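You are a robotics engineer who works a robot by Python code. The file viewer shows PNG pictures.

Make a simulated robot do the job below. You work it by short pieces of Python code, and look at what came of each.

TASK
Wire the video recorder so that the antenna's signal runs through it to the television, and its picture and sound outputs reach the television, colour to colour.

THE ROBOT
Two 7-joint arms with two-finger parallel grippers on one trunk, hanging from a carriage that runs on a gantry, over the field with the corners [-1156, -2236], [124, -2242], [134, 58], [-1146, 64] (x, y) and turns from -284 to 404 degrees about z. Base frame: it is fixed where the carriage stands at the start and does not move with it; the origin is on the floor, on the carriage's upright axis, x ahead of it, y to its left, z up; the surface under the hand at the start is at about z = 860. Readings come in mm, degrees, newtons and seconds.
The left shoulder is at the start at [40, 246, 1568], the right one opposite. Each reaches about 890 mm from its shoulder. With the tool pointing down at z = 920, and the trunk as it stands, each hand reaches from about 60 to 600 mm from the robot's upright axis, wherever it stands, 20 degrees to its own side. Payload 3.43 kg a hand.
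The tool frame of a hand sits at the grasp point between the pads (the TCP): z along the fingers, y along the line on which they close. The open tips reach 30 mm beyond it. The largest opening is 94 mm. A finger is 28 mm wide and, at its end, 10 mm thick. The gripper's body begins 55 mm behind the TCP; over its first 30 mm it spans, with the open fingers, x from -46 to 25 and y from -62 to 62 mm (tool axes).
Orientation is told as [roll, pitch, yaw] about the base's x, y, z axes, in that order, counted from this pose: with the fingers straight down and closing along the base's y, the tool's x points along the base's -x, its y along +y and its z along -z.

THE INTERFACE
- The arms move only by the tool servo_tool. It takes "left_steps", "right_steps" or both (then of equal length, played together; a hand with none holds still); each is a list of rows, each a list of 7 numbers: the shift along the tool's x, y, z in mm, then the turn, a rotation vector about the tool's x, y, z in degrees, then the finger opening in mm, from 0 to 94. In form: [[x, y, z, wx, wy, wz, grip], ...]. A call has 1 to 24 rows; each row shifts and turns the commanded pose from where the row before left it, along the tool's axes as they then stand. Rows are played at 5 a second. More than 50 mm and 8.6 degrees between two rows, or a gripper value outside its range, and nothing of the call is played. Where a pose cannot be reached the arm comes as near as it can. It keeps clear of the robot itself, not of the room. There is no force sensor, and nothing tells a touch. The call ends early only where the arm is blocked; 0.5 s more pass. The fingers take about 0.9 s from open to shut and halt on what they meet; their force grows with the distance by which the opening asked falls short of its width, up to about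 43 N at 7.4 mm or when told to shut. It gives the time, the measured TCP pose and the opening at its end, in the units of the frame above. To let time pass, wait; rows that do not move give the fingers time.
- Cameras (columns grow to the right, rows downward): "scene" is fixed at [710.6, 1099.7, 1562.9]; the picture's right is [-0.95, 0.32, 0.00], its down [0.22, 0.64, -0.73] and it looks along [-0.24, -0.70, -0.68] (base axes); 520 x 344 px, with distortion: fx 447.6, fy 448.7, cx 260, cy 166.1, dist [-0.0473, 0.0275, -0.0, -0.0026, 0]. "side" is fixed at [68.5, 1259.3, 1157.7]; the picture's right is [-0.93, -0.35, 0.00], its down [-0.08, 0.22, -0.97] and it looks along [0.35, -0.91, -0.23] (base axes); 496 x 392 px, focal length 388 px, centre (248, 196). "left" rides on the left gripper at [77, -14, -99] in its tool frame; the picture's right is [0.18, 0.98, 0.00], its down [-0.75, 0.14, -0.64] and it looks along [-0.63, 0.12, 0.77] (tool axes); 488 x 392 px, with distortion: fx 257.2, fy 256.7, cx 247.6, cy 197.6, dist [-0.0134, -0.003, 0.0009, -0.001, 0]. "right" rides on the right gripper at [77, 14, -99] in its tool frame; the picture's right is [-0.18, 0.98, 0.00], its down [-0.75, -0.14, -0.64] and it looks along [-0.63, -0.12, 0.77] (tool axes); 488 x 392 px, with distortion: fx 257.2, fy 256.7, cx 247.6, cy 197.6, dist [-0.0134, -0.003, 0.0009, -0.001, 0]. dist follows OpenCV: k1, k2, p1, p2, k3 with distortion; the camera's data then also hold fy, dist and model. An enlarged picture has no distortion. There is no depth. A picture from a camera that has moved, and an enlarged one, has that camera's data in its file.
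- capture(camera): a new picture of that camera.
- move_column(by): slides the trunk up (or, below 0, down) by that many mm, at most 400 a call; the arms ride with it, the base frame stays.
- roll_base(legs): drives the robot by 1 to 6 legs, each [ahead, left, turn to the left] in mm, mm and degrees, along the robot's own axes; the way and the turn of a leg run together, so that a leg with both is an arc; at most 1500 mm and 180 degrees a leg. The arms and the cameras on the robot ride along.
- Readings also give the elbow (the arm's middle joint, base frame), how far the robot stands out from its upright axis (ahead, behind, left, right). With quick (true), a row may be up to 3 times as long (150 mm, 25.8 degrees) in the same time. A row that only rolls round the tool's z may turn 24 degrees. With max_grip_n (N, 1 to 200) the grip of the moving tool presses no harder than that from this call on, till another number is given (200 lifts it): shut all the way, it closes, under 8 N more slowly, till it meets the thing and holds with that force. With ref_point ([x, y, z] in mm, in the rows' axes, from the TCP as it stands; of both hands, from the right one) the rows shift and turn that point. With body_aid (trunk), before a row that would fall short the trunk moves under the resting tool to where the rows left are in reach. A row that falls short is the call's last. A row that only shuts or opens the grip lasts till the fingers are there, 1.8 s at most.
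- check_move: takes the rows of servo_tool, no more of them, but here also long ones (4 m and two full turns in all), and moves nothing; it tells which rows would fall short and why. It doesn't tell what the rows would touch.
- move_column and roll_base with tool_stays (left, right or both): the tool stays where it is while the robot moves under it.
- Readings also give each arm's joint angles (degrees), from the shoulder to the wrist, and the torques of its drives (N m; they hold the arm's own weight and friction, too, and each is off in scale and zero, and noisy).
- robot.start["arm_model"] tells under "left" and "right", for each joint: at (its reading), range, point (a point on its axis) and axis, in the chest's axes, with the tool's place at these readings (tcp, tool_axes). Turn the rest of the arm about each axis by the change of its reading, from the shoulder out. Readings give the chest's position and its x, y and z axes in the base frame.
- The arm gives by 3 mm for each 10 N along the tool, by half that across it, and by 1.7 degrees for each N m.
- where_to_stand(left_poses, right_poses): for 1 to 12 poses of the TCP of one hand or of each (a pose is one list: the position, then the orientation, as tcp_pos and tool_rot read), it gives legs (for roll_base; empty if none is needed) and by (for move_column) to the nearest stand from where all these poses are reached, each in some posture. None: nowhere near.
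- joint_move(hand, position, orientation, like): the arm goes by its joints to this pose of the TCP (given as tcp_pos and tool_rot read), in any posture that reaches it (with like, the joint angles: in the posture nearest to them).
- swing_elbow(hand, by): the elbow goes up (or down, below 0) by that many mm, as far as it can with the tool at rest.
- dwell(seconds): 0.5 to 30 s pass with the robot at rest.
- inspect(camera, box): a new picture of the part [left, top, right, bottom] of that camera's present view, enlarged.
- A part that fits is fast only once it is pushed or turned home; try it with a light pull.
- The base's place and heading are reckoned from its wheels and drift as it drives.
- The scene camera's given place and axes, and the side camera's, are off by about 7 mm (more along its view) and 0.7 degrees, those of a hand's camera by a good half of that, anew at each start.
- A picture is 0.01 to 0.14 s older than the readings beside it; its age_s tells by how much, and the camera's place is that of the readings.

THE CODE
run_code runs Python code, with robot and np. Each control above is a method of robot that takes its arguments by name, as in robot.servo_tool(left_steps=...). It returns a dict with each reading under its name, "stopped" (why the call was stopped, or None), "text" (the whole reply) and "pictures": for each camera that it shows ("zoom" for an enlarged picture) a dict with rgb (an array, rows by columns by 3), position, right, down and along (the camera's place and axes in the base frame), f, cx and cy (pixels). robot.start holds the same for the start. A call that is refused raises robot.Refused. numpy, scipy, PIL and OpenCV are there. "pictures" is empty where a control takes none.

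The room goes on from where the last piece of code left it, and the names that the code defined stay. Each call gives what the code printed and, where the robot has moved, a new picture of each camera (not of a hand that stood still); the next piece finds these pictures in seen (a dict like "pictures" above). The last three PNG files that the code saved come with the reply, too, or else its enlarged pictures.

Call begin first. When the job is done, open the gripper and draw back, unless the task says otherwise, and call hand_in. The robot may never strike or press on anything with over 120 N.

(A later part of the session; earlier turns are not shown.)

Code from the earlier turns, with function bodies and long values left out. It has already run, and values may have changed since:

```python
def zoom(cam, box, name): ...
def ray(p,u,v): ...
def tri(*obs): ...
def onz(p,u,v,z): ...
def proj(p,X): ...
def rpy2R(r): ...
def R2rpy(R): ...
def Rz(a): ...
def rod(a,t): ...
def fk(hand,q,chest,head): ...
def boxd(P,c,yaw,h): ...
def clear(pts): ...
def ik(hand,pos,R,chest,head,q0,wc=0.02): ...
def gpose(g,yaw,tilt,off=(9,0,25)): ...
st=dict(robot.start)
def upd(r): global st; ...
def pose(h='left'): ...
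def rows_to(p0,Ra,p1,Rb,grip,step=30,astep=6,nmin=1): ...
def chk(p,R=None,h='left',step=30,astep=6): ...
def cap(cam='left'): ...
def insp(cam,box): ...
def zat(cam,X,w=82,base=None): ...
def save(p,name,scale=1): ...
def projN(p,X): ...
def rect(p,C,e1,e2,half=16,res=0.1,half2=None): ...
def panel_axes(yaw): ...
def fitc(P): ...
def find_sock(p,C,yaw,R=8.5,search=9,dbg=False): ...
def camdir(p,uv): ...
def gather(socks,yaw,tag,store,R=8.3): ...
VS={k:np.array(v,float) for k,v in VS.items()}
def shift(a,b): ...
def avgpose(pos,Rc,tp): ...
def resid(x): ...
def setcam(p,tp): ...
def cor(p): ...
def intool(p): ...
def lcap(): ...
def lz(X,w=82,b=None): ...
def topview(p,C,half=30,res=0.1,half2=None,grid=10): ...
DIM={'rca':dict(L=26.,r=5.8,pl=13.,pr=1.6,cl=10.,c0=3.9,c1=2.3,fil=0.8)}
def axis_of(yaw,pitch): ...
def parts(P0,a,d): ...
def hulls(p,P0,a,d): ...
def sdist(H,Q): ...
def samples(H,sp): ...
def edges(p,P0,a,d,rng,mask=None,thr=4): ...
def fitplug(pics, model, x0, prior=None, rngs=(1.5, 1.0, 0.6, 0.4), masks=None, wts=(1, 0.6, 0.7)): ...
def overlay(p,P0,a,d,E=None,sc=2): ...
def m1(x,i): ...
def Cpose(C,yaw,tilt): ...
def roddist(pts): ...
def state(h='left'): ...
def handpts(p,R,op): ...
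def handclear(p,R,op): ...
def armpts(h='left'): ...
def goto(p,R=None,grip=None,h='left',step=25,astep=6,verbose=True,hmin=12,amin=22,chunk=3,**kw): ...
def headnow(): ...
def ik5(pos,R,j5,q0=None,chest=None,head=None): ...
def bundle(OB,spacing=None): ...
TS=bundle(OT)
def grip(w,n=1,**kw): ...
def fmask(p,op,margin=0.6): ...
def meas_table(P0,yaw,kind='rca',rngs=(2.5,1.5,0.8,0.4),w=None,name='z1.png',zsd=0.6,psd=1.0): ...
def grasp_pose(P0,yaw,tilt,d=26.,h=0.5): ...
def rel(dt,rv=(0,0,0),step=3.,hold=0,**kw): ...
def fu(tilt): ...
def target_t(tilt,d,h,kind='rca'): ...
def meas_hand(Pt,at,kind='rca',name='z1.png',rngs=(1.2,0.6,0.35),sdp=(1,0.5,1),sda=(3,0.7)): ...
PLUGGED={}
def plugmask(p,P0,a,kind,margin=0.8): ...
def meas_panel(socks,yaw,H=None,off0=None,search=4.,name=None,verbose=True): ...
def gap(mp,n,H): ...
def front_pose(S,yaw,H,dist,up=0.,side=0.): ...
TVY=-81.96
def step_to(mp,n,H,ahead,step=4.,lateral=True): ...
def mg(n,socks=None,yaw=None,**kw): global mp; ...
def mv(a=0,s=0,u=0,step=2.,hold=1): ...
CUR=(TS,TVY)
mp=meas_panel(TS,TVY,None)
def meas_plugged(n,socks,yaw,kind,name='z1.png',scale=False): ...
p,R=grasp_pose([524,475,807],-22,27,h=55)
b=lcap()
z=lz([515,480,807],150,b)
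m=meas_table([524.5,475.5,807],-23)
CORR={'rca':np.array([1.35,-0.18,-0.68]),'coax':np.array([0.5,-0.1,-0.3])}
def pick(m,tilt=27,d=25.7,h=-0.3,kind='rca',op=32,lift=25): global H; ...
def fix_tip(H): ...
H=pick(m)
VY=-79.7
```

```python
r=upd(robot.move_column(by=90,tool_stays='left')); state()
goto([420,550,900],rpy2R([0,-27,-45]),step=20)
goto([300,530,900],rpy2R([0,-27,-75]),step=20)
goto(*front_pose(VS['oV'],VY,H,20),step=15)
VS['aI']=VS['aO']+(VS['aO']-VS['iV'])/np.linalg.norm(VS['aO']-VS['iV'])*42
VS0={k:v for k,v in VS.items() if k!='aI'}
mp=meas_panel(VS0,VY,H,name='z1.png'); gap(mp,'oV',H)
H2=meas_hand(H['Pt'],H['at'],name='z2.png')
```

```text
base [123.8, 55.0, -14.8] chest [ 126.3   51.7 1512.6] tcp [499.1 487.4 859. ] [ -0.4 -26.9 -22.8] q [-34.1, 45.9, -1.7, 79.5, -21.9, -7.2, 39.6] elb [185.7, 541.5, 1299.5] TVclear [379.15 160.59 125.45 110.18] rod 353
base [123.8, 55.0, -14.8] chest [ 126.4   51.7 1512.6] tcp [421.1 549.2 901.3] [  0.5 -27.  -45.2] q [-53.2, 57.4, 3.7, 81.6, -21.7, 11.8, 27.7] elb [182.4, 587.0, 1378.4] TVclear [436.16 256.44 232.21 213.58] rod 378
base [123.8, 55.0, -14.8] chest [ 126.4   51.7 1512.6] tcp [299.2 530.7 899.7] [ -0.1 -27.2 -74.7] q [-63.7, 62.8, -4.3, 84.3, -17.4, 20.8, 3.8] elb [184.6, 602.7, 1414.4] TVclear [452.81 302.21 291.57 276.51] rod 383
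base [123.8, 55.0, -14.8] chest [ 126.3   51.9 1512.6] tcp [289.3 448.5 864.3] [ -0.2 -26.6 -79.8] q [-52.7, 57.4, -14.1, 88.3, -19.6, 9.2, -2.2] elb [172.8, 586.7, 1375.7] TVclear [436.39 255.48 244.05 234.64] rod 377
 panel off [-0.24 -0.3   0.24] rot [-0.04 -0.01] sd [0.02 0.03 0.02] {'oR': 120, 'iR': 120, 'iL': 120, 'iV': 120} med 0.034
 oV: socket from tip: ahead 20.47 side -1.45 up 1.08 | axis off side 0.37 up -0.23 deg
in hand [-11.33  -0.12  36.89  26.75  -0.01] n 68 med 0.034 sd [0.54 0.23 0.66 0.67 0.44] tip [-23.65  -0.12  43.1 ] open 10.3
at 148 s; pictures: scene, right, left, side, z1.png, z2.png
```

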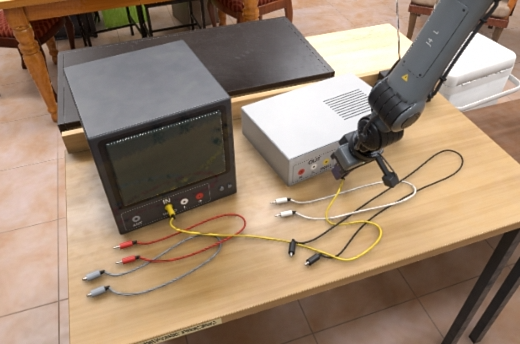

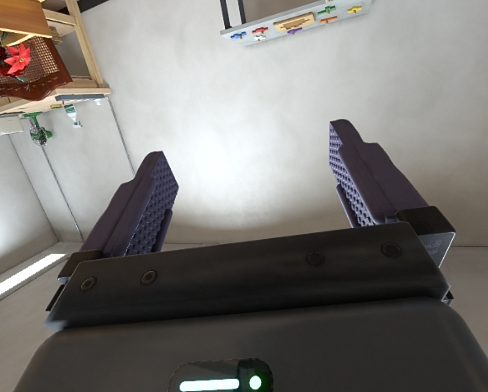

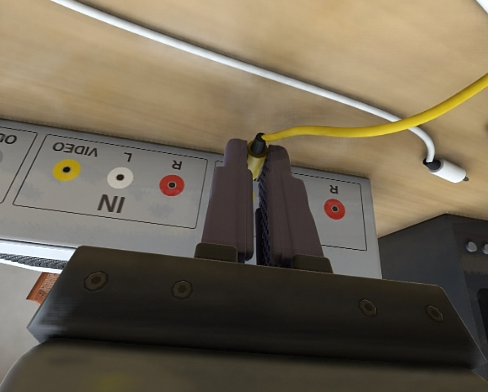

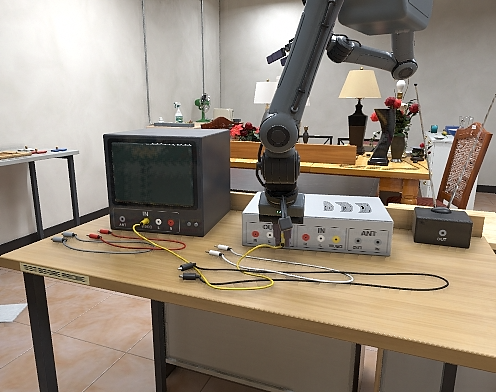

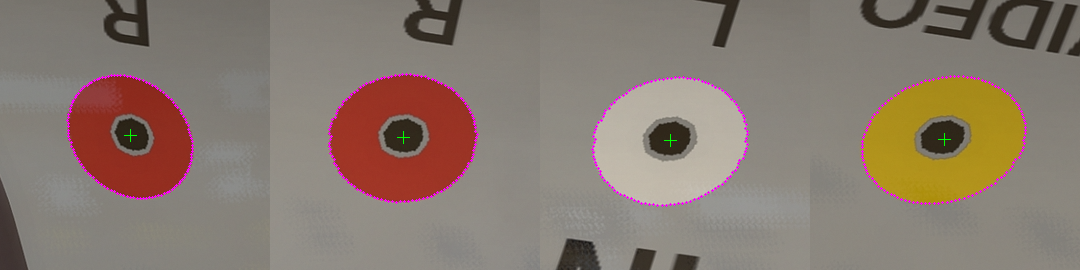

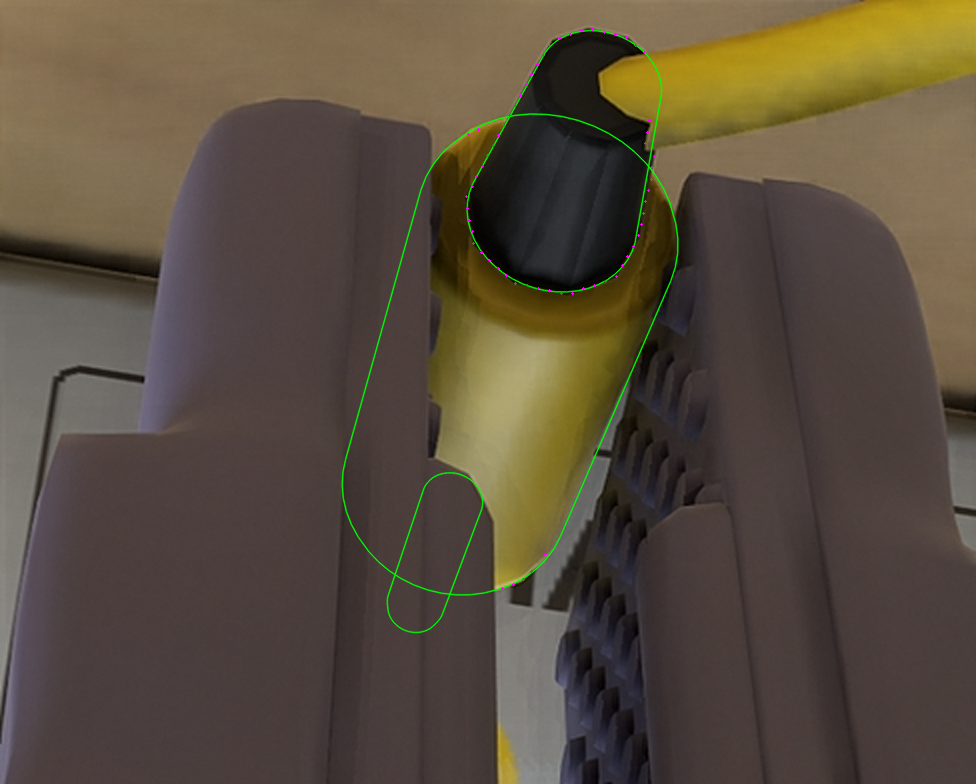

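```python
def mg(n,quiet=False,**kw):
    global mp
    mp=meas_panel(CUR[0],CUR[1],H,verbose=False,off0=OFF[0],**kw); v=mp['T'][n]-H['tip']; o=np.array([v@mp['f'],v@mp['e1'],v@mp['up']]); OFF[0]=mp['off']
    if not quiet: print('  gap',o,'ang',np.degrees([H['at']@mp['e1'],H['at']@mp['up']]),'off',mp['off'],'tq2,6',st['left_joint torques'][1],st['left_joint torques'][5])
    return o
OFF=[np.zeros(3)]
def mv(a=0,s=0,u=0,step=2.,hold=1): rel(a*mp['f']+s*mp['e1']+u*mp['up'],step=step,hold=hold)
def align(n,at=2.5):
    o=mg(n)
    if o[0]>9: mv(o[0]-7,o[1],o[2],step=4); o=mg(n)
    mv(o[0]-at,0.6*o[1],0.6*o[2]); o=mg(n)
    for k in range(6):
        if np.hypot(o[1],o[2])<0.3: break
        mv(0,0.5*o[1],0.5*o[2]); o=mg(n)
    return o
def push(n,o,full,maxlag=12.):
    global LAG
    cm=o[0]; hist=[o[0]]; off0=mp['off'].copy()
    for k in range(30):
        g=0.5 if o[0]>0.3 else 0; stp=1. if o[0]>-1.5 else 1.5
        mv(stp,g*o[1],g*o[2]); cm-=stp; print('cmd %.1f'%cm,end=''); o=mg(n); hist.append(o[0]); LAG=o[0]-cm
        if o[0]>-3.0 and LAG>3.5: print('BLOCKED at mouth'); return False
        if (mp['off']-off0)@panel_axes(CUR[1])[0]>4: print('DEVICE MOVES'); return False
        if o[0]<-(full-1.6) and abs(hist[-1]-hist[-3])<0.25 and LAG>3: print('HOME'); return True
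        if LAG>maxlag: print('LAG LIMIT'); return False
    return False
def release(n,kind):
    mv(-LAG); mg(n); mv(-2.); o=mg(n); mv(1.5)
    w=2*DIM[kind]['r']; grip(w+4); grip(w+11,2); PLUGGED[n]=kind
    rel(12*mp['up']-6*mp['f'],step=5); rel(25*mp['up']-20*mp['f'],step=10); grip(50)
CUR=(VS0,VY)
o=align('oV'); ok=push('oV',o,13.8)
H2=meas_hand(H['Pt'],H['at'],name='z2.png')
```

```text
gap [20.47 -1.45  1.08] ang [ 0.37 -0.23] off [-0.24 -0.3   0.24] tq2,6 9.31 0.46
  gap [ 7.05  0.32 -0.66] ang [ 0.32 -0.17] off [ 0.61 -0.21  0.3 ] tq2,6 8.51 0.44
  gap [2.02 0.17 0.58] ang [ 0.37 -0.16] off [ 0.22 -0.03  0.49] tq2,6 8.55 0.42
  gap [ 1.95  0.13 -0.4 ] ang [ 0.36 -0.15] off [ 0.29 -1.    1.  ] tq2,6 9.16 0.38
  gap [ 2.    0.23 -0.36] ang [ 0.37 -0.16] off [ 0.34 -0.98  0.92] tq2,6 8.64 0.39
  gap [2.35 0.03 0.35] ang [ 0.32 -0.16] off [-0.36  0.42 -0.14] tq2,6 9.36 0.39
  gap [ 2.41 -0.13  0.33] ang [ 0.37 -0.16] off [-0.36  0.36 -0.19] tq2,6 9.12 0.41
  gap [ 2.43 -0.14  0.34] ang [ 0.36 -0.17] off [-0.35  0.35 -0.19] tq2,6 8.88 0.4
  gap [ 2.4  -0.11  0.34] ang [ 0.36 -0.16] off [-0.37  0.36 -0.18] tq2,6 8.74 0.43
cmd 1.4  gap [ 1.53  0.04 -0.26] ang [ 0.37 -0.17] off [0.41 0.09 0.68] tq2,6 8.6 0.45
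cmd 0.4  gap [-0.09  0.53 -0.16] ang [ 0.36 -0.15] off [ 0.48 -0.13  0.05] tq2,6 8.63 0.39
cmd -0.6  gap [-0.84 -0.01 -0.15] ang [ 0.35 -0.19] off [-0.3  -0.04 -0.4 ] tq2,6 8.51 0.32
cmd -1.6  gap [-1.75 -0.55 -0.11] ang [ 0.35 -0.13] off [ 0.54 -0.72  0.39] tq2,6 8.38 0.34
cmd -3.1  gap [-2.83  0.15  0.05] ang [ 0.37 -0.28] off [-0.51  0.22  0.34] tq2,6 8.5 0.54
cmd -4.6  gap [-3.94  0.11  0.05] ang [ 0.31 -0.35] off [-0.73  0.29  1.14] tq2,6 8.27 0.67
cmd -6.1  gap [-4.66  0.13  0.04] ang [ 0.33 -0.38] off [ 0.11 -0.13  0.44] tq2,6 7.84 0.91
cmd -7.6  gap [-6.83  0.13  0.03] ang [ 0.35 -0.39] off [-0.21  0.7   0.21] tq2,6 7.62 1.01
cmd -9.1  gap [-7.61  0.13  0.06] ang [ 0.35 -0.4 ] off [-0.73 -0.28  0.13] tq2,6 7.64 0.94
cmd -10.6  gap [-7.96  0.12  0.04] ang [ 0.31 -0.43] off [-0.77 -0.21  0.13] tq2,6 7.27 1.02
cmd -12.1  gap [-8.49  0.14  0.06] ang [ 0.35 -0.61] off [ 0.18 -0.69  0.01] tq2,6 6.94 1.25
cmd -13.6  gap [-8.85  0.13  0.07] ang [ 0.33 -0.7 ] off [ 0.03 -0.88 -0.07] tq2,6 6.66 1.5
cmd -15.1  gap [-9.33  0.13  0.07] ang [ 0.34 -0.86] off [0.63 0.   0.17] tq2,6 6.23 1.66
cmd -16.6  gap [-9.8   0.12  0.09] ang [ 0.31 -1.01] off [ 0.91  0.07 -0.03] tq2,6 5.63 1.96
cmd -18.1  gap [-10.43   0.14   0.11] ang [ 0.34 -1.22] off [ 0.55 -0.08  0.04] tq2,6 5.43 2.26
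cmd -19.6  gap [-14.32   0.12   0.15] ang [ 0.35 -0.98] off [0.3  0.52 0.47] tq2,6 5.78 1.99
cmd -21.1  gap [-14.49   0.13   0.18] ang [ 0.33 -1.07] off [0.36 0.52 0.47] tq2,6 5.19 2.19
cmd -22.6  gap [-14.49   0.12   0.2 ] ang [ 0.32 -1.22] off [0.24 0.97 0.46] tq2,6 5.07 2.47
HOME
in hand [-11.16  -0.11  36.79  26.97   0.01] n 69 med 0.034 sd [0.51 0.21 0.64 0.62 0.4 ] tip [-23.46  -0.11  43.05] open 10.3
at 164 s; pictures: scene, left, side, z2.png
```

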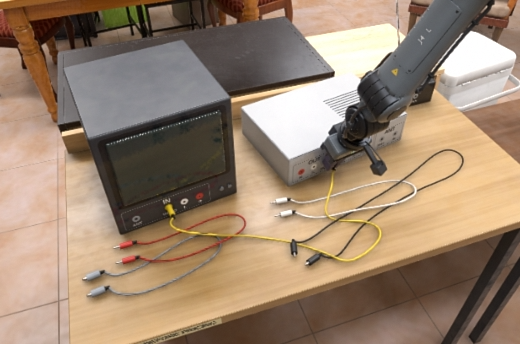

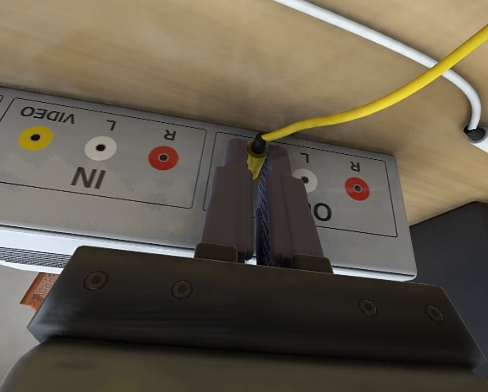

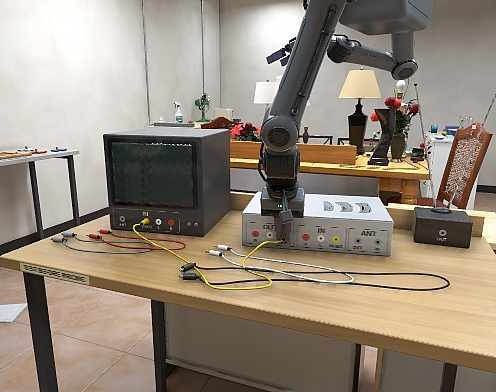

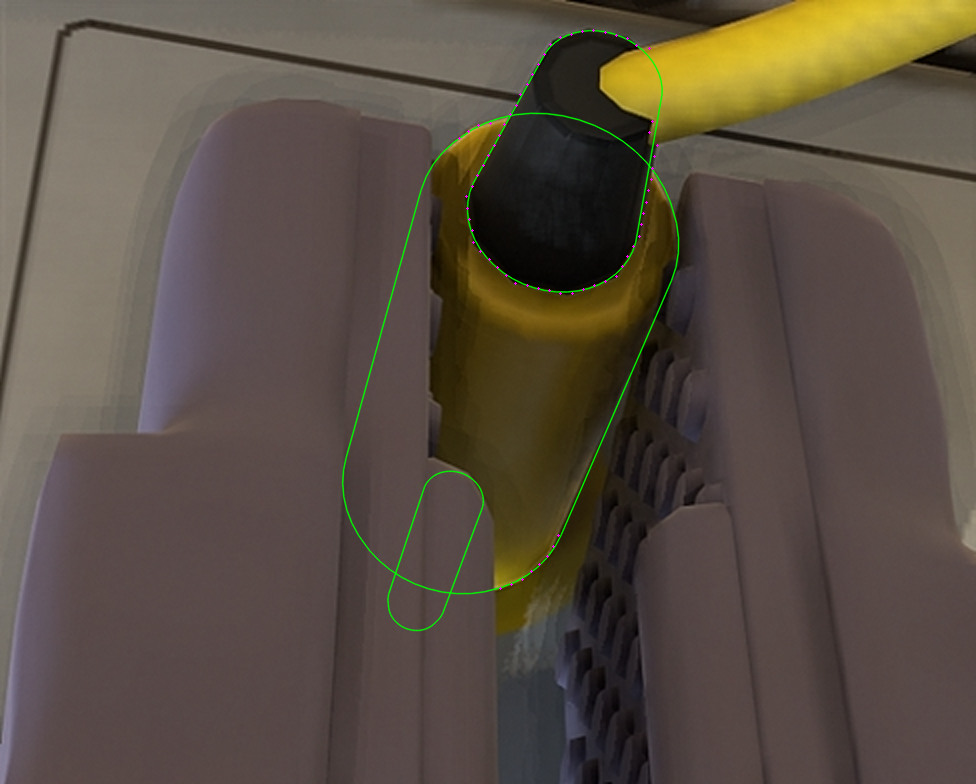

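```python
release('oV','rca')
zP,SP=meas_plugged('oV',VS0,VY,'rca')
goto([330,520,930],rpy2R([0,-20,-50]),grip=60)
goto([410,500,925],rpy2R([0,0,-5]))
b=lcap(); z=lz([420,500,807],260,b); save(topview(z,np.array([420,510,807.]),100,0.25,grid=20),'z2.png')
```

```text
gap [-14.52   0.12   0.07] ang [ 0.34 -0.18] off [0.03 0.04 0.01] tq2,6 8.45 0.57
  gap [-14.5    0.12   0.04] ang [0.36 0.11] off [-0.55 -0.4   0.31] tq2,6 9.77 -0.14
oV body gap to panel, side, up, yaw, pitch [-0.5  -0.04  0.11 -0.34  0.88] 152 med 0.050 [0.28 0.06 0.14 0.16 0.35]
base [123.8, 55.0, -14.8] chest [ 125.1   52.3 1511.5] tcp [329.2 520.2 930.6] [  0.3 -19.9 -50.2] q [-67.6, 83.5, -23.5, 99.2, 16.3, 1.5, 47.3] elb [280.8, 613.4, 1466.6] TVclear [445.27 294.24 258.88 243.45] rod 382
base [123.8, 55.0, -14.8] chest [ 125.3   52.  1513. ] tcp [409.  499.6 926.2] [-0.1  0.1 -5.2] q [-32.9, 79.7, -28.9, 100.7, -29.0, -17.9, 99.5] elb [298.6, 604.1, 1435.4] TVclear [420.33 162.7  124.48 122.88] rod 383
at 176 s; pictures: scene, left, side, z1.png, z2.png
```

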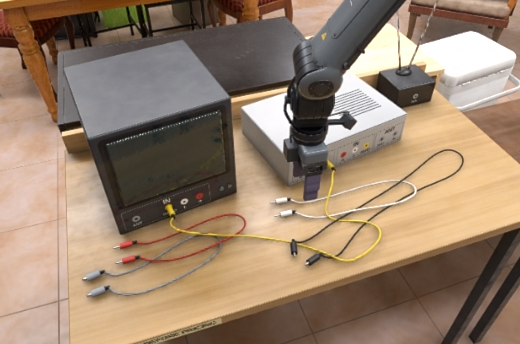

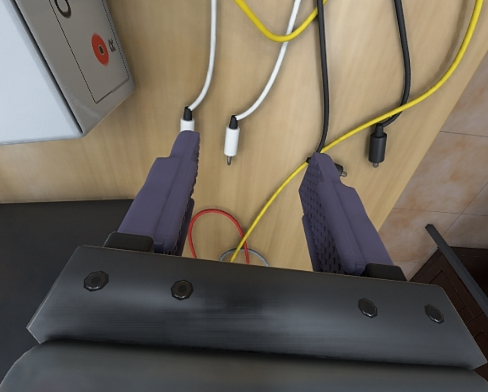

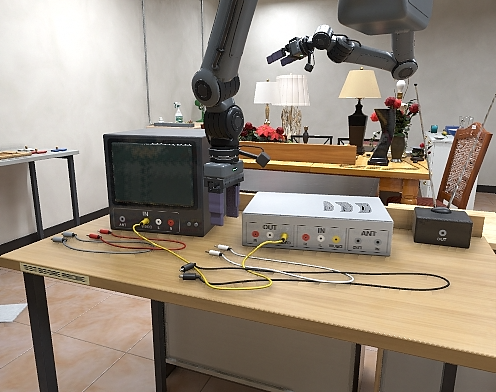

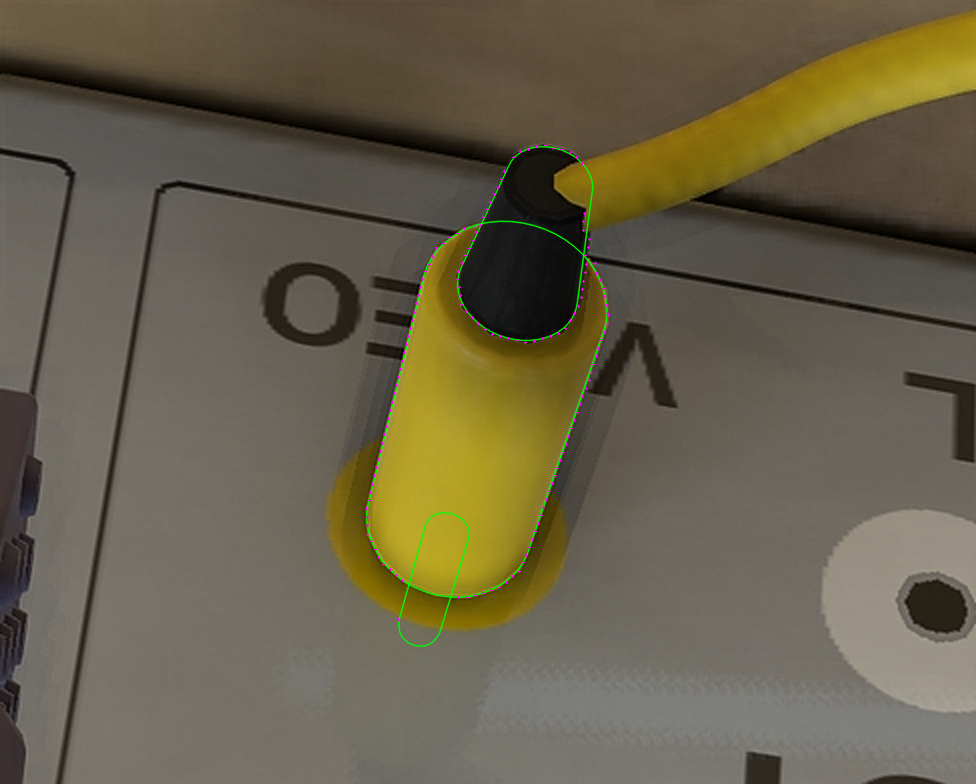

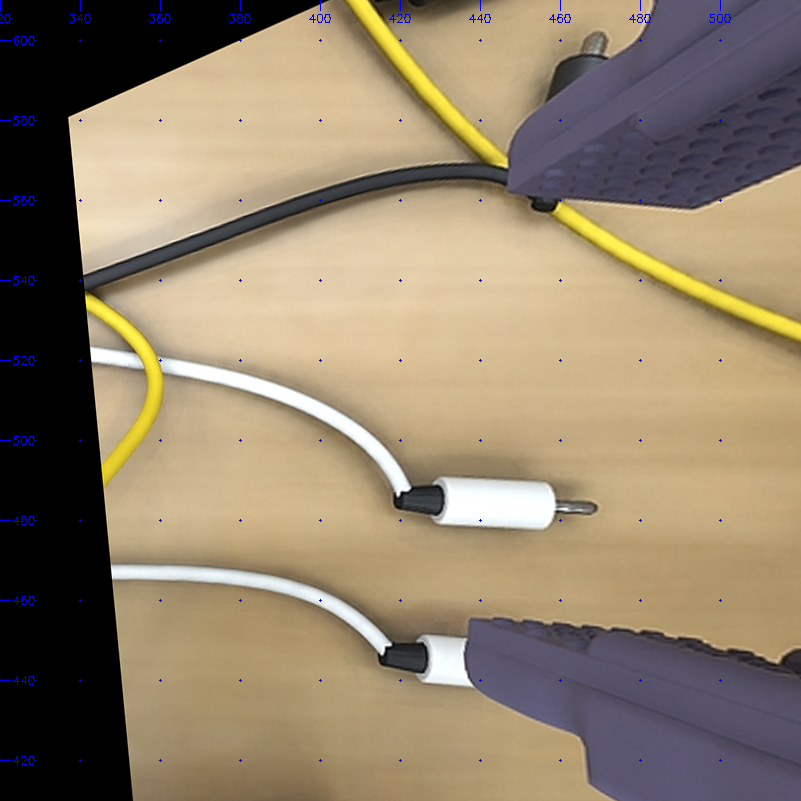

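```python
p,R=grasp_pose([456.5,484.3,807],-4,27,h=45); print(handclear(*grasp_pose([456.5,484.3,807],-4,27,h=0),32)); goto(p,R,grip=32)
m=meas_table([456.5,484.3,807],-4,name=None)
H=pick(m)
```

```text
[105.23  21.   381.23   0.  ]
base [123.8, 55.0, -14.8] chest [ 125.4   52.  1513.1] tcp [430.1 486.3 877.8] [  0.4 -26.9  -4.1] q [-38.7, 65.6, -33.4, 93.3, 12.9, -18.0, 76.1] elb [231.2, 592.0, 1375.7] TVclear [410.52 206.44 164.17 148.28] rod 381
plug [455.83 484.18 807.1   -2.8    0.49] n 187 med 0.017 sd [0.39 0.05 0.32 0.15 0.41] | tool [ 8.89 -0.35 74.46] tilt -26.48 yawoff 1.23
base [123.8, 55.0, -14.8] chest [ 125.3   51.9 1513. ] tcp [429.8 485.8 840.8] [ -0.2 -27.   -2.6] q [-33.8, 58.8, -34.8, 85.3, 11.1, -15.0, 73.4] elb [218.8, 571.1, 1340.0] TVclear [391.75 201.98 164.78 148.9 ] rod 374
plug [454.93 484.22 806.61  -2.76   0.27] n 157 med 0.025 sd [0.46 0.06 0.26 0.17 0.36] | tool [-7.21  0.16 42.26] tilt -26.76 yawoff 0.01
plug [455.29 484.54 806.5   -2.7    0.3 ] n 153 med 0.024 sd [0.49 0.06 0.25 0.17 0.35] | tool [-11.83  -0.21  37.54] tilt -26.71 yawoff -0.04
 residual f,y,u 0.7346854359175525 -0.2141595233133053 -1.2611365630280449
plug [455.29 484.57 806.99  -2.73   0.34] n 152 med 0.021 sd [0.49 0.06 0.25 0.17 0.35] | tool [-11.49   0.16  36.29] tilt -26.70 yawoff -0.04
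in hand [-11.57  -0.01  36.14  26.67   0.34] n 61 med 0.039 sd [0.54 0.22 0.66 0.62 0.42] tip [-23.9    0.07  42.34] open 10.2
 tip used [-24.8    0.19  43.55]
at 184 s; pictures: scene, left, side, z1.png, z2.png
```

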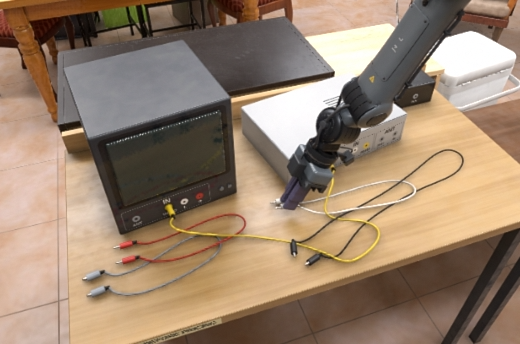

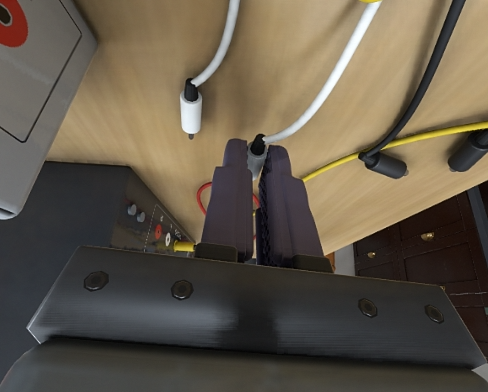

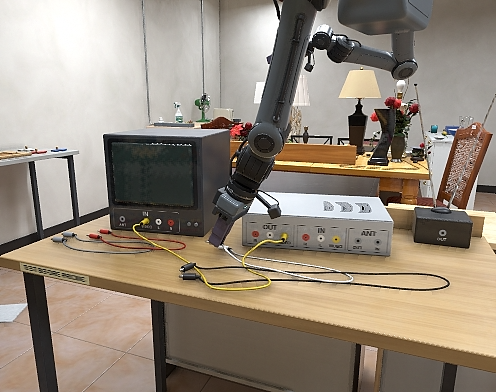

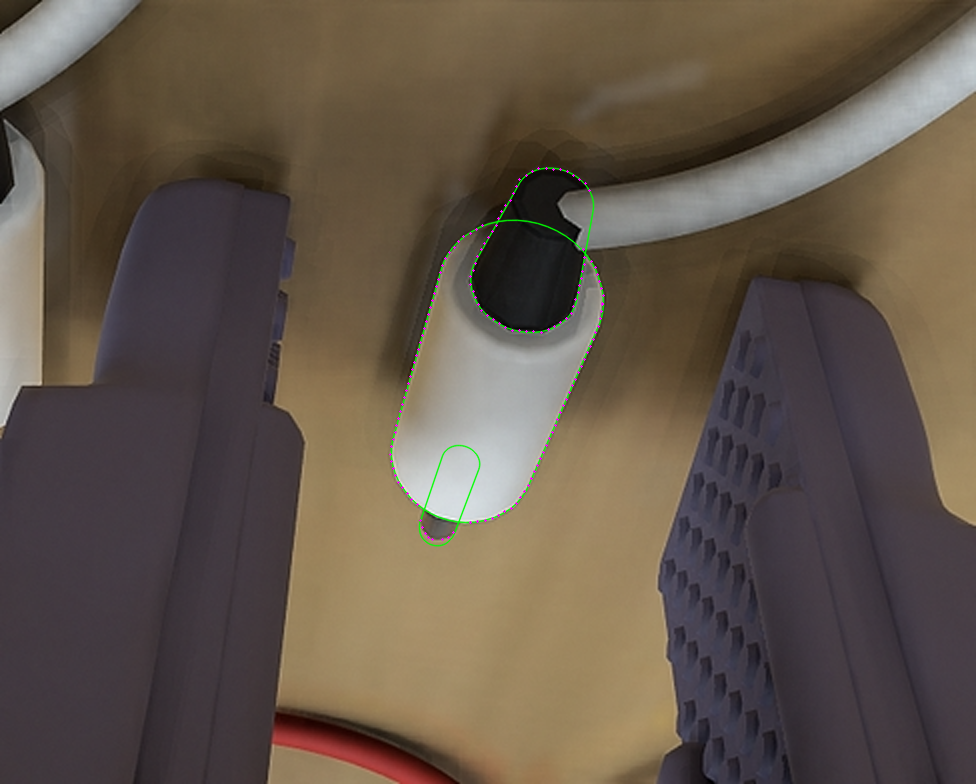

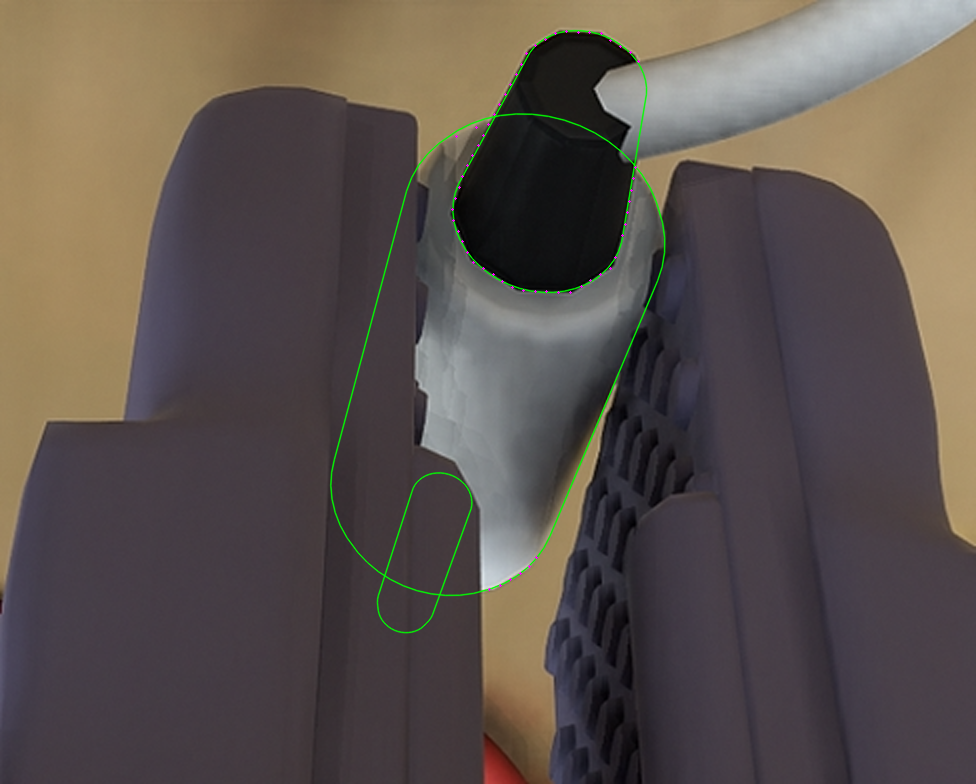

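```python
goto([500,500,875],rpy2R([0,-27,-20]),step=15)
r=upd(robot.move_column(by=-75,tool_stays='left')); state()
goto([580,505,885],rpy2R([0,-27,-60]),step=15)
goto(*front_pose(TS['tL'],TVY,H,50,up=12),step=15)
goto(*front_pose(TS['tL'],TVY,H,20),step=15)
CUR=(TS,TVY); OFF[0]=np.zeros(3); mg('tL',name='z1.png')
H2=meas_hand(H['Pt'],H['at'],name='z2.png')
```

```text
base [123.8, 55.0, -14.8] chest [ 125.2   51.9 1513. ] tcp [500.9 499.9 875. ] [  0.  -27.1 -20.3] q [-26.7, 66.6, -34.5, 83.0, -0.4, -4.3, 66.2] elb [262.4, 584.6, 1369.5] TVclear [386.34 168.17 135.25 120.96] rod 382
base [123.8, 55.0, -14.8] chest [ 125.8   52.6 1439.1] tcp [500.6 500.2 875.1] [ -0.1 -27.1 -20.2] q [-37.5, 83.2, -32.7, 98.0, 7.2, -8.5, 78.2] elb [301.4, 606.5, 1377.5] TVclear [370.26 170.9  135.42 121.24] rod 325
base [123.9, 55.0, -14.8] chest [ 125.8   52.6 1439.1] tcp [578.9 506.8 885.3] [ -0.2 -27.1 -59.9] q [-9.3, 75.7, -35.1, 77.4, -28.6, 17.4, 35.4] elb [323.3, 589.0, 1334.5] TVclear [333.31 161.47 147.91 130.57] rod 325
base [123.8, 55.0, -14.8] chest [ 125.6   52.6 1439. ] tcp [638.7 492.1 874.5] [  0.1 -26.6 -81.8] q [26.5, 61.5, -53.5, 49.0, -55.8, 21.9, -0.1] elb [394.5, 531.7, 1281.0] TVclear [231.31 136.4  128.12 109.51] rod 325
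base [123.8, 55.0, -14.8] chest [ 125.7   52.5 1439. ] tcp [645.9 461.5 864.6] [  0.1 -26.6 -81.8] q [26.1, 59.6, -52.7, 51.3, -54.6, 18.7, 2.4] elb [399.1, 524.3, 1276.4] TVclear [220.67 108.87  98.22  79.64] rod 325
  gap [19.86  1.46 -1.05] ang [-0.45 -0.06] off [-0.19 -0.68 -0.74] tq2,6 15.38 0.45
in hand [-11.54  -0.    36.09  26.47   0.5 ] n 65 med 0.035 sd [0.52 0.22 0.65 0.61 0.42] tip [-23.89   0.12  42.24] open 10.2
at 193 s; pictures: scene, right, left, side, z1.png, z2.png
```

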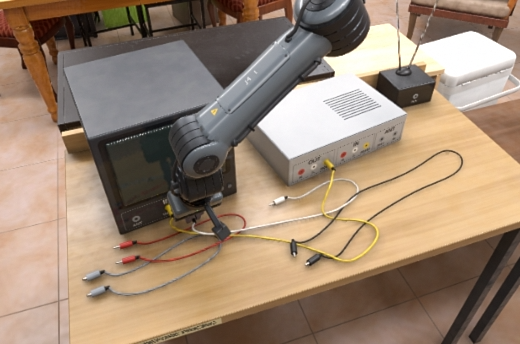

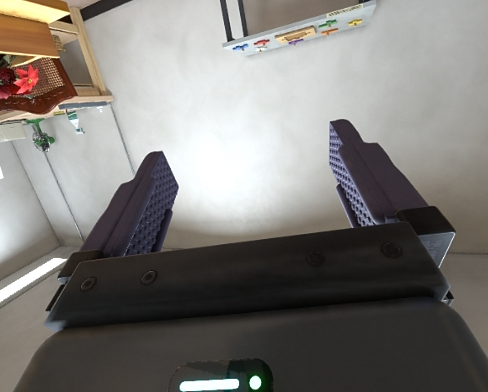

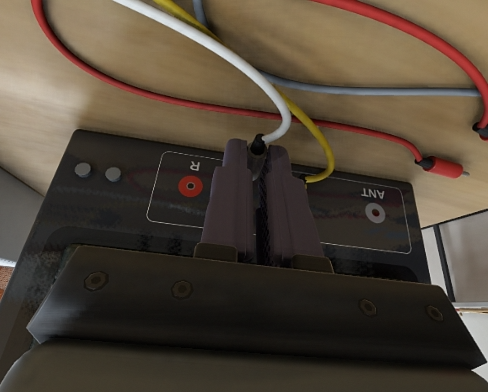

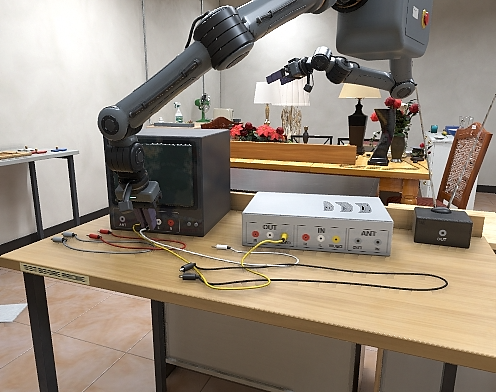

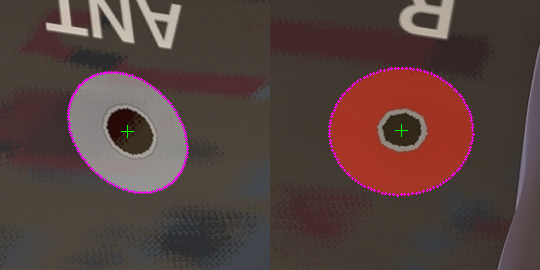

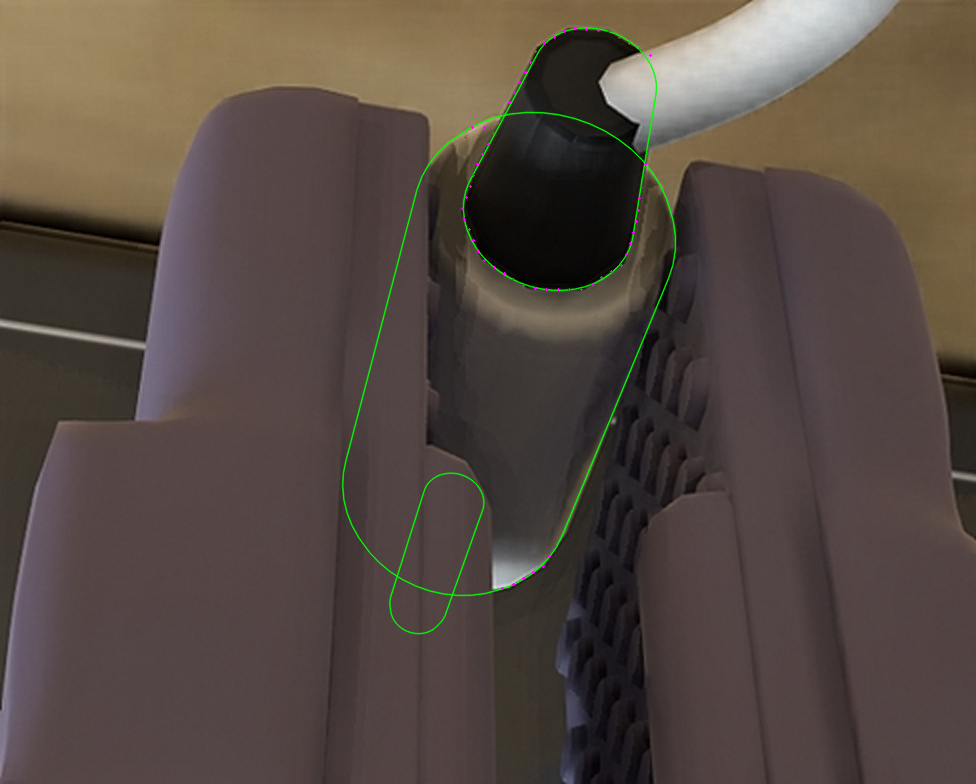

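```python
o=align('tL'); ok=push('tL',o,13.8)
H2=meas_hand(H['Pt'],H['at'],name='z2.png')
if ok:
    release('tL','rca'); meas_plugged('tL',TS,TVY,'rca')
    zs0=zat('side',TS['tL']+[0,0,8],70); save(zs0,'z3.png',2)
```

```text
gap [19.82  1.44 -1.02] ang [-0.47 -0.06] off [-0.18 -0.66 -0.72] tq2,6 15.38 0.45
  gap [ 6.36 -0.58  0.16] ang [-0.4  -0.07] off [-0.76  0.52 -1.21] tq2,6 15.72 0.48
  gap [2.95 0.59 0.26] ang [-0.35 -0.05] off [ 0.54 -0.47 -0.95] tq2,6 15.01 0.33
  gap [2.76 0.58 0.28] ang [-0.36 -0.04] off [ 0.53 -0.4  -0.93] tq2,6 15.63 0.41
  gap [ 2.63 -0.53  0.49] ang [-0.41 -0.03] off [ 0.27 -0.63  0.2 ] tq2,6 15.11 0.3
  gap [ 1.93  0.56 -0.52] ang [-0.4  -0.04] off [0.28 1.29 0.8 ] tq2,6 15.61 0.39
  gap [ 2.55 -0.52 -0.45] ang [-0.39 -0.06] off [ 0.35 -0.24 -1.07] tq2,6 15.51 0.43
  gap [ 2.46 -0.48  0.59] ang [-0.38 -0.04] off [-0.12  0.03 -0.2 ] tq2,6 15.4 0.36
  gap [ 2.68 -0.09  0.26] ang [-0.36 -0.05] off [-0.05  0.06 -0.13] tq2,6 15.86 0.37
cmd 1.7  gap [1.37 0.62 0.23] ang [-0.41 -0.09] off [-0.91  0.26  0.34] tq2,6 15.21 0.38
cmd 0.7  gap [ 0.61 -0.12 -0.63] ang [-0.36 -0.12] off [ 0.54 -0.03  0.37] tq2,6 15.78 0.43
cmd -0.3  gap [ 0.22 -0.31 -0.02] ang [-0.41 -0.05] off [ 0.01 -0.03 -0.41] tq2,6 15.66 0.43
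cmd -1.3  gap [-1.08  0.23 -0.02] ang [-0.4  -0.04] off [ 0.46  0.63 -0.17] tq2,6 15.06 0.41
cmd -2.3  gap [-1.89 -0.34 -0.07] ang [-0.4  -0.07] off [0.56 0.6  0.03] tq2,6 14.99 0.49
cmd -3.8  gap [-2.66 -0.27 -0.36] ang [-0.37 -0.04] off [ 0.07 -0.49 -0.41] tq2,6 14.25 0.54
cmd -5.3  gap [-3.36 -0.27 -0.4 ] ang [-0.36 -0.21] off [-0.81  0.24  0.81] tq2,6 14.19 0.59
cmd -6.8  gap [-4.1  -0.29 -0.41] ang [-0.44 -0.27] off [ 0.93  0.42 -0.54] tq2,6 13.87 0.91
cmd -8.3  gap [-6.56 -0.27 -0.41] ang [ 0.04 -0.1 ] off [-0.64 -0.34 -0.19] tq2,6 13.3 0.89
cmd -9.8  gap [-7.39 -0.28 -0.42] ang [ 0.04 -0.08] off [-0.04 -0.25 -0.18] tq2,6 12.88 0.99
cmd -11.3  gap [-7.99 -0.28 -0.4 ] ang [-0.06 -0.26] off [-0.05  0.11  0.01] tq2,6 12.75 1.38
cmd -12.8  gap [-8.51 -0.27 -0.41] ang [-0.06 -0.35] off [ 0.58  0.59 -0.19] tq2,6 12.04 1.58
cmd -14.3  gap [-8.94 -0.27 -0.4 ] ang [-0.06 -0.54] off [-0.2   0.78 -0.82] tq2,6 10.24 1.67
cmd -15.8  gap [-9.47 -0.26 -0.37] ang [-0.18 -0.64] off [-0.65 -0.27  0.28] tq2,6 9.38 1.56
cmd -17.3  gap [-9.89 -0.26 -0.37] ang [-0.25 -0.94] off [-0.51 -0.41 -0.08] tq2,6 9.09 2.09
cmd -18.8  gap [-10.36  -0.28  -0.38] ang [-0.32 -1.03] off [-0.56  0.42  0.18] tq2,6 8.32 2.55
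cmd -20.3  gap [-13.91  -0.21  -0.39] ang [-0.12 -0.77] off [-0.64  0.18  0.21] tq2,6 9.23 2.04
cmd -21.8  gap [-14.07  -0.21  -0.38] ang [-0.13 -0.77] off [-0.64  0.27  0.22] tq2,6 8.99 2.07
cmd -23.3  gap [-14.09  -0.2   -0.35] ang [-0.15 -0.86] off [-0.6   0.25  0.23] tq2,6 7.15 2.37
HOME
in hand [-11.62   0.03  36.1   26.29   0.55] n 65 med 0.043 sd [0.5  0.23 0.66 0.63 0.43] tip [-23.99   0.16  42.22] open 10.2
  gap [-14.16  -0.21  -0.4 ] ang [0.06 0.23] off [-0.31 -0.09 -0.64] tq2,6 14.7 0.18
  gap [-14.12  -0.22  -0.44] ang [0.01 0.36] off [-0.51 -0.35 -0.57] tq2,6 17.04 -0.2
tL body gap to panel, side, up, yaw, pitch [-0.62 -0.12  0.11  0.59  0.85] 151 med 0.044 [0.29 0.06 0.14 0.17 0.36]
at 216 s; pictures: scene, left, side, z2.png, z1.png, z3.png
```

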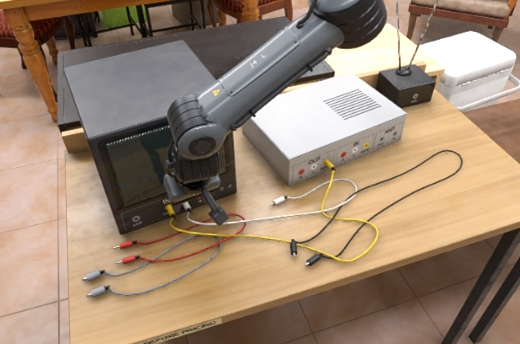

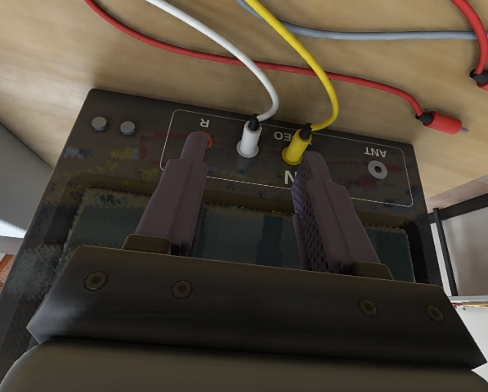

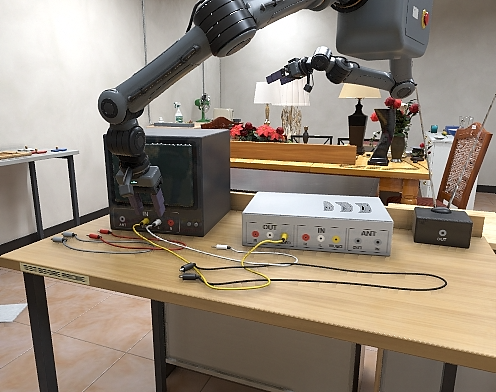

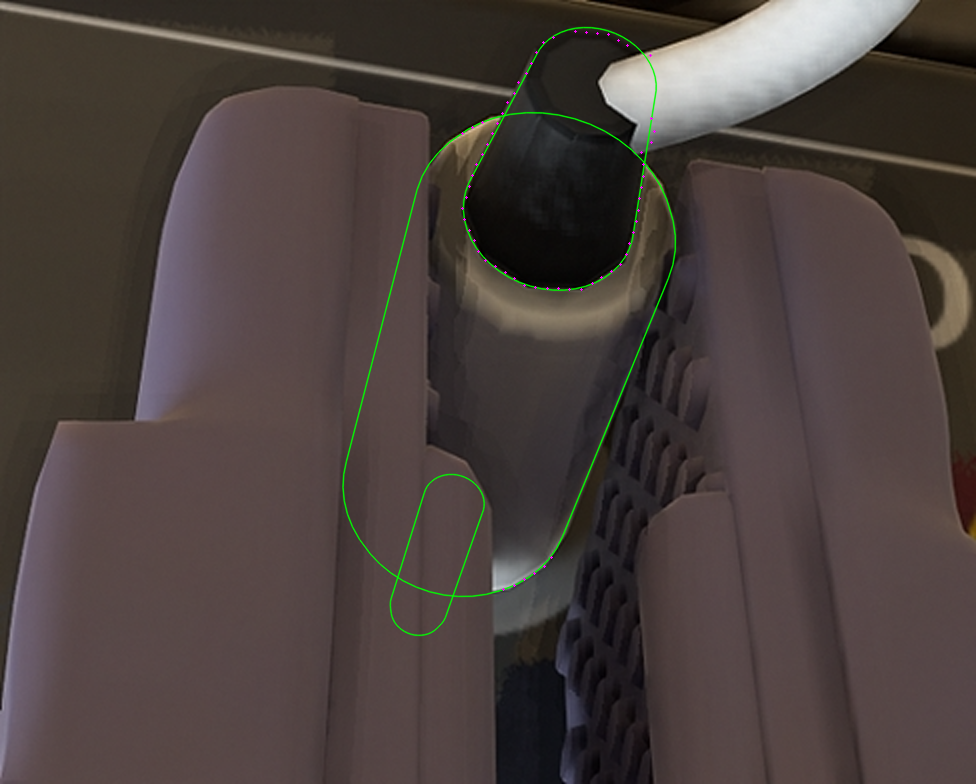

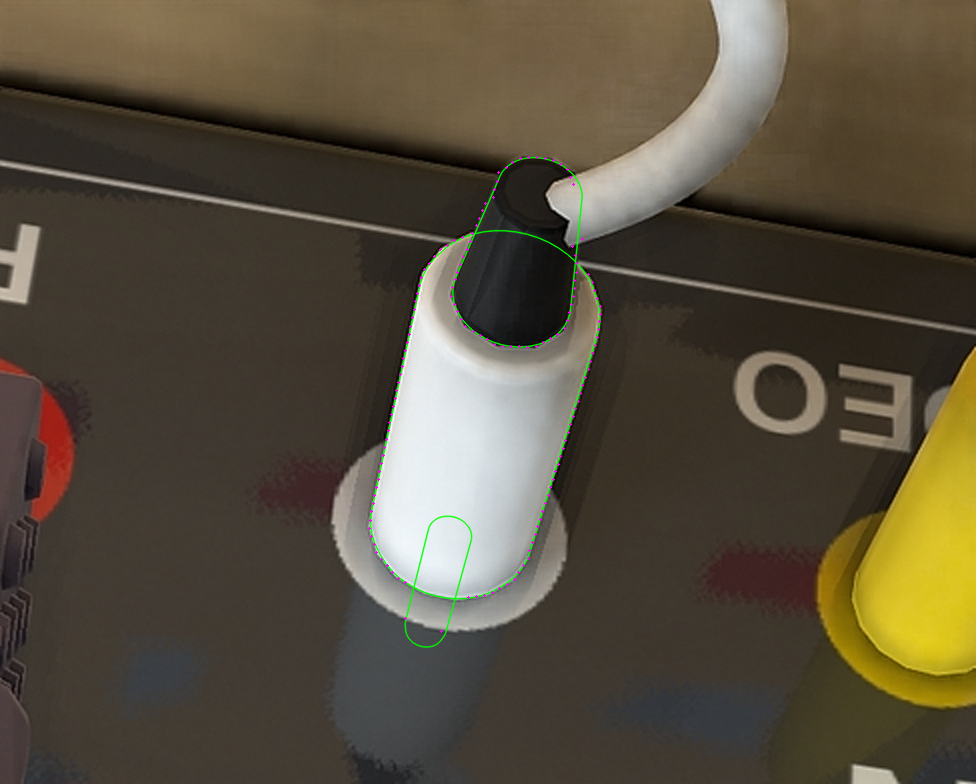

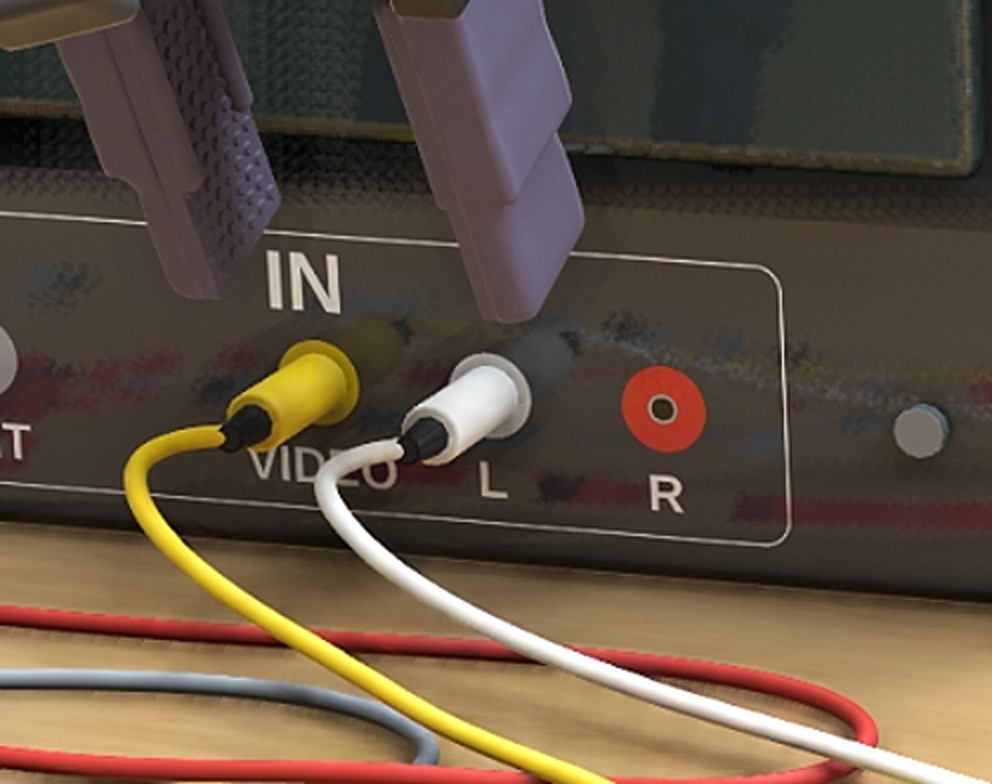

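```python
goto([560,510,915],rpy2R([0,-25,-50]),grip=32)
r=upd(robot.move_column(by=60,tool_stays='left')); state()
goto([440,475,900],rpy2R([0,-10,-5]))
b=lcap(); z=lz([430,440,807],200,b); save(topview(z,np.array([420,440,807.]),60,0.15,grid=10),'z2.png')
m=meas_table([452,444.5,807],-3)
for t in (0,5,10,15,20,27): print(t,handclear(*grasp_pose(m['P'],m['yaw'],t,d=28,h=0),32))
```

```text
base [123.9, 55.0, -14.8] chest [ 125.5   52.1 1439.1] tcp [558.  510.1 915.3] [ -0.1 -25.  -49.8] q [-19.1, 87.5, -37.7, 90.7, -12.7, 11.5, 56.3] elb [325.9, 601.3, 1404.0] TVclear [370.97 170.12 142.27 127.04] rod 325
base [123.8, 55.0, -14.8] chest [ 125.7   51.9 1496.5] tcp [559.  510.4 916.2] [ -0.1 -25.  -49.9] q [-11.6, 75.6, -39.8, 79.7, -19.2, 11.6, 46.6] elb [313.9, 593.0, 1391.3] TVclear [377.26 169.98 142.51 127.19] rod 370
base [123.8, 55.0, -14.8] chest [ 125.7   51.8 1496.6] tcp [438.3 474.4 900.9] [-0.2 -9.6 -4.9] q [-27.0, 78.3, -37.6, 101.9, -16.0, -22.3, 96.2] elb [296.1, 600.2, 1407.0] TVclear [399.75 145.79 105.78 102.26] rod 370
plug [453.7  443.74 806.95  -2.13   0.07] n 60 med 0.097 sd [0.41 0.12 0.56 0.36 0.9 ] | tool [ -1.67 -28.11  95.32] tilt -9.56 yawoff 2.83
0 [ 51.79   1.62 395.81   0.  ]
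5 [ 58.38  -0.78 385.59   0.  ]
10 [ 65.57  -2.7  376.05   0.  ]
15 [ 73.24  -5.24 367.32   0.  ]
20 [ 81.31  -8.39 359.52   0.  ]
27 [ 84.94 -13.76 350.41   0.  ]
at 222 s; pictures: scene, right, left, side, z2.png, z1.png
```

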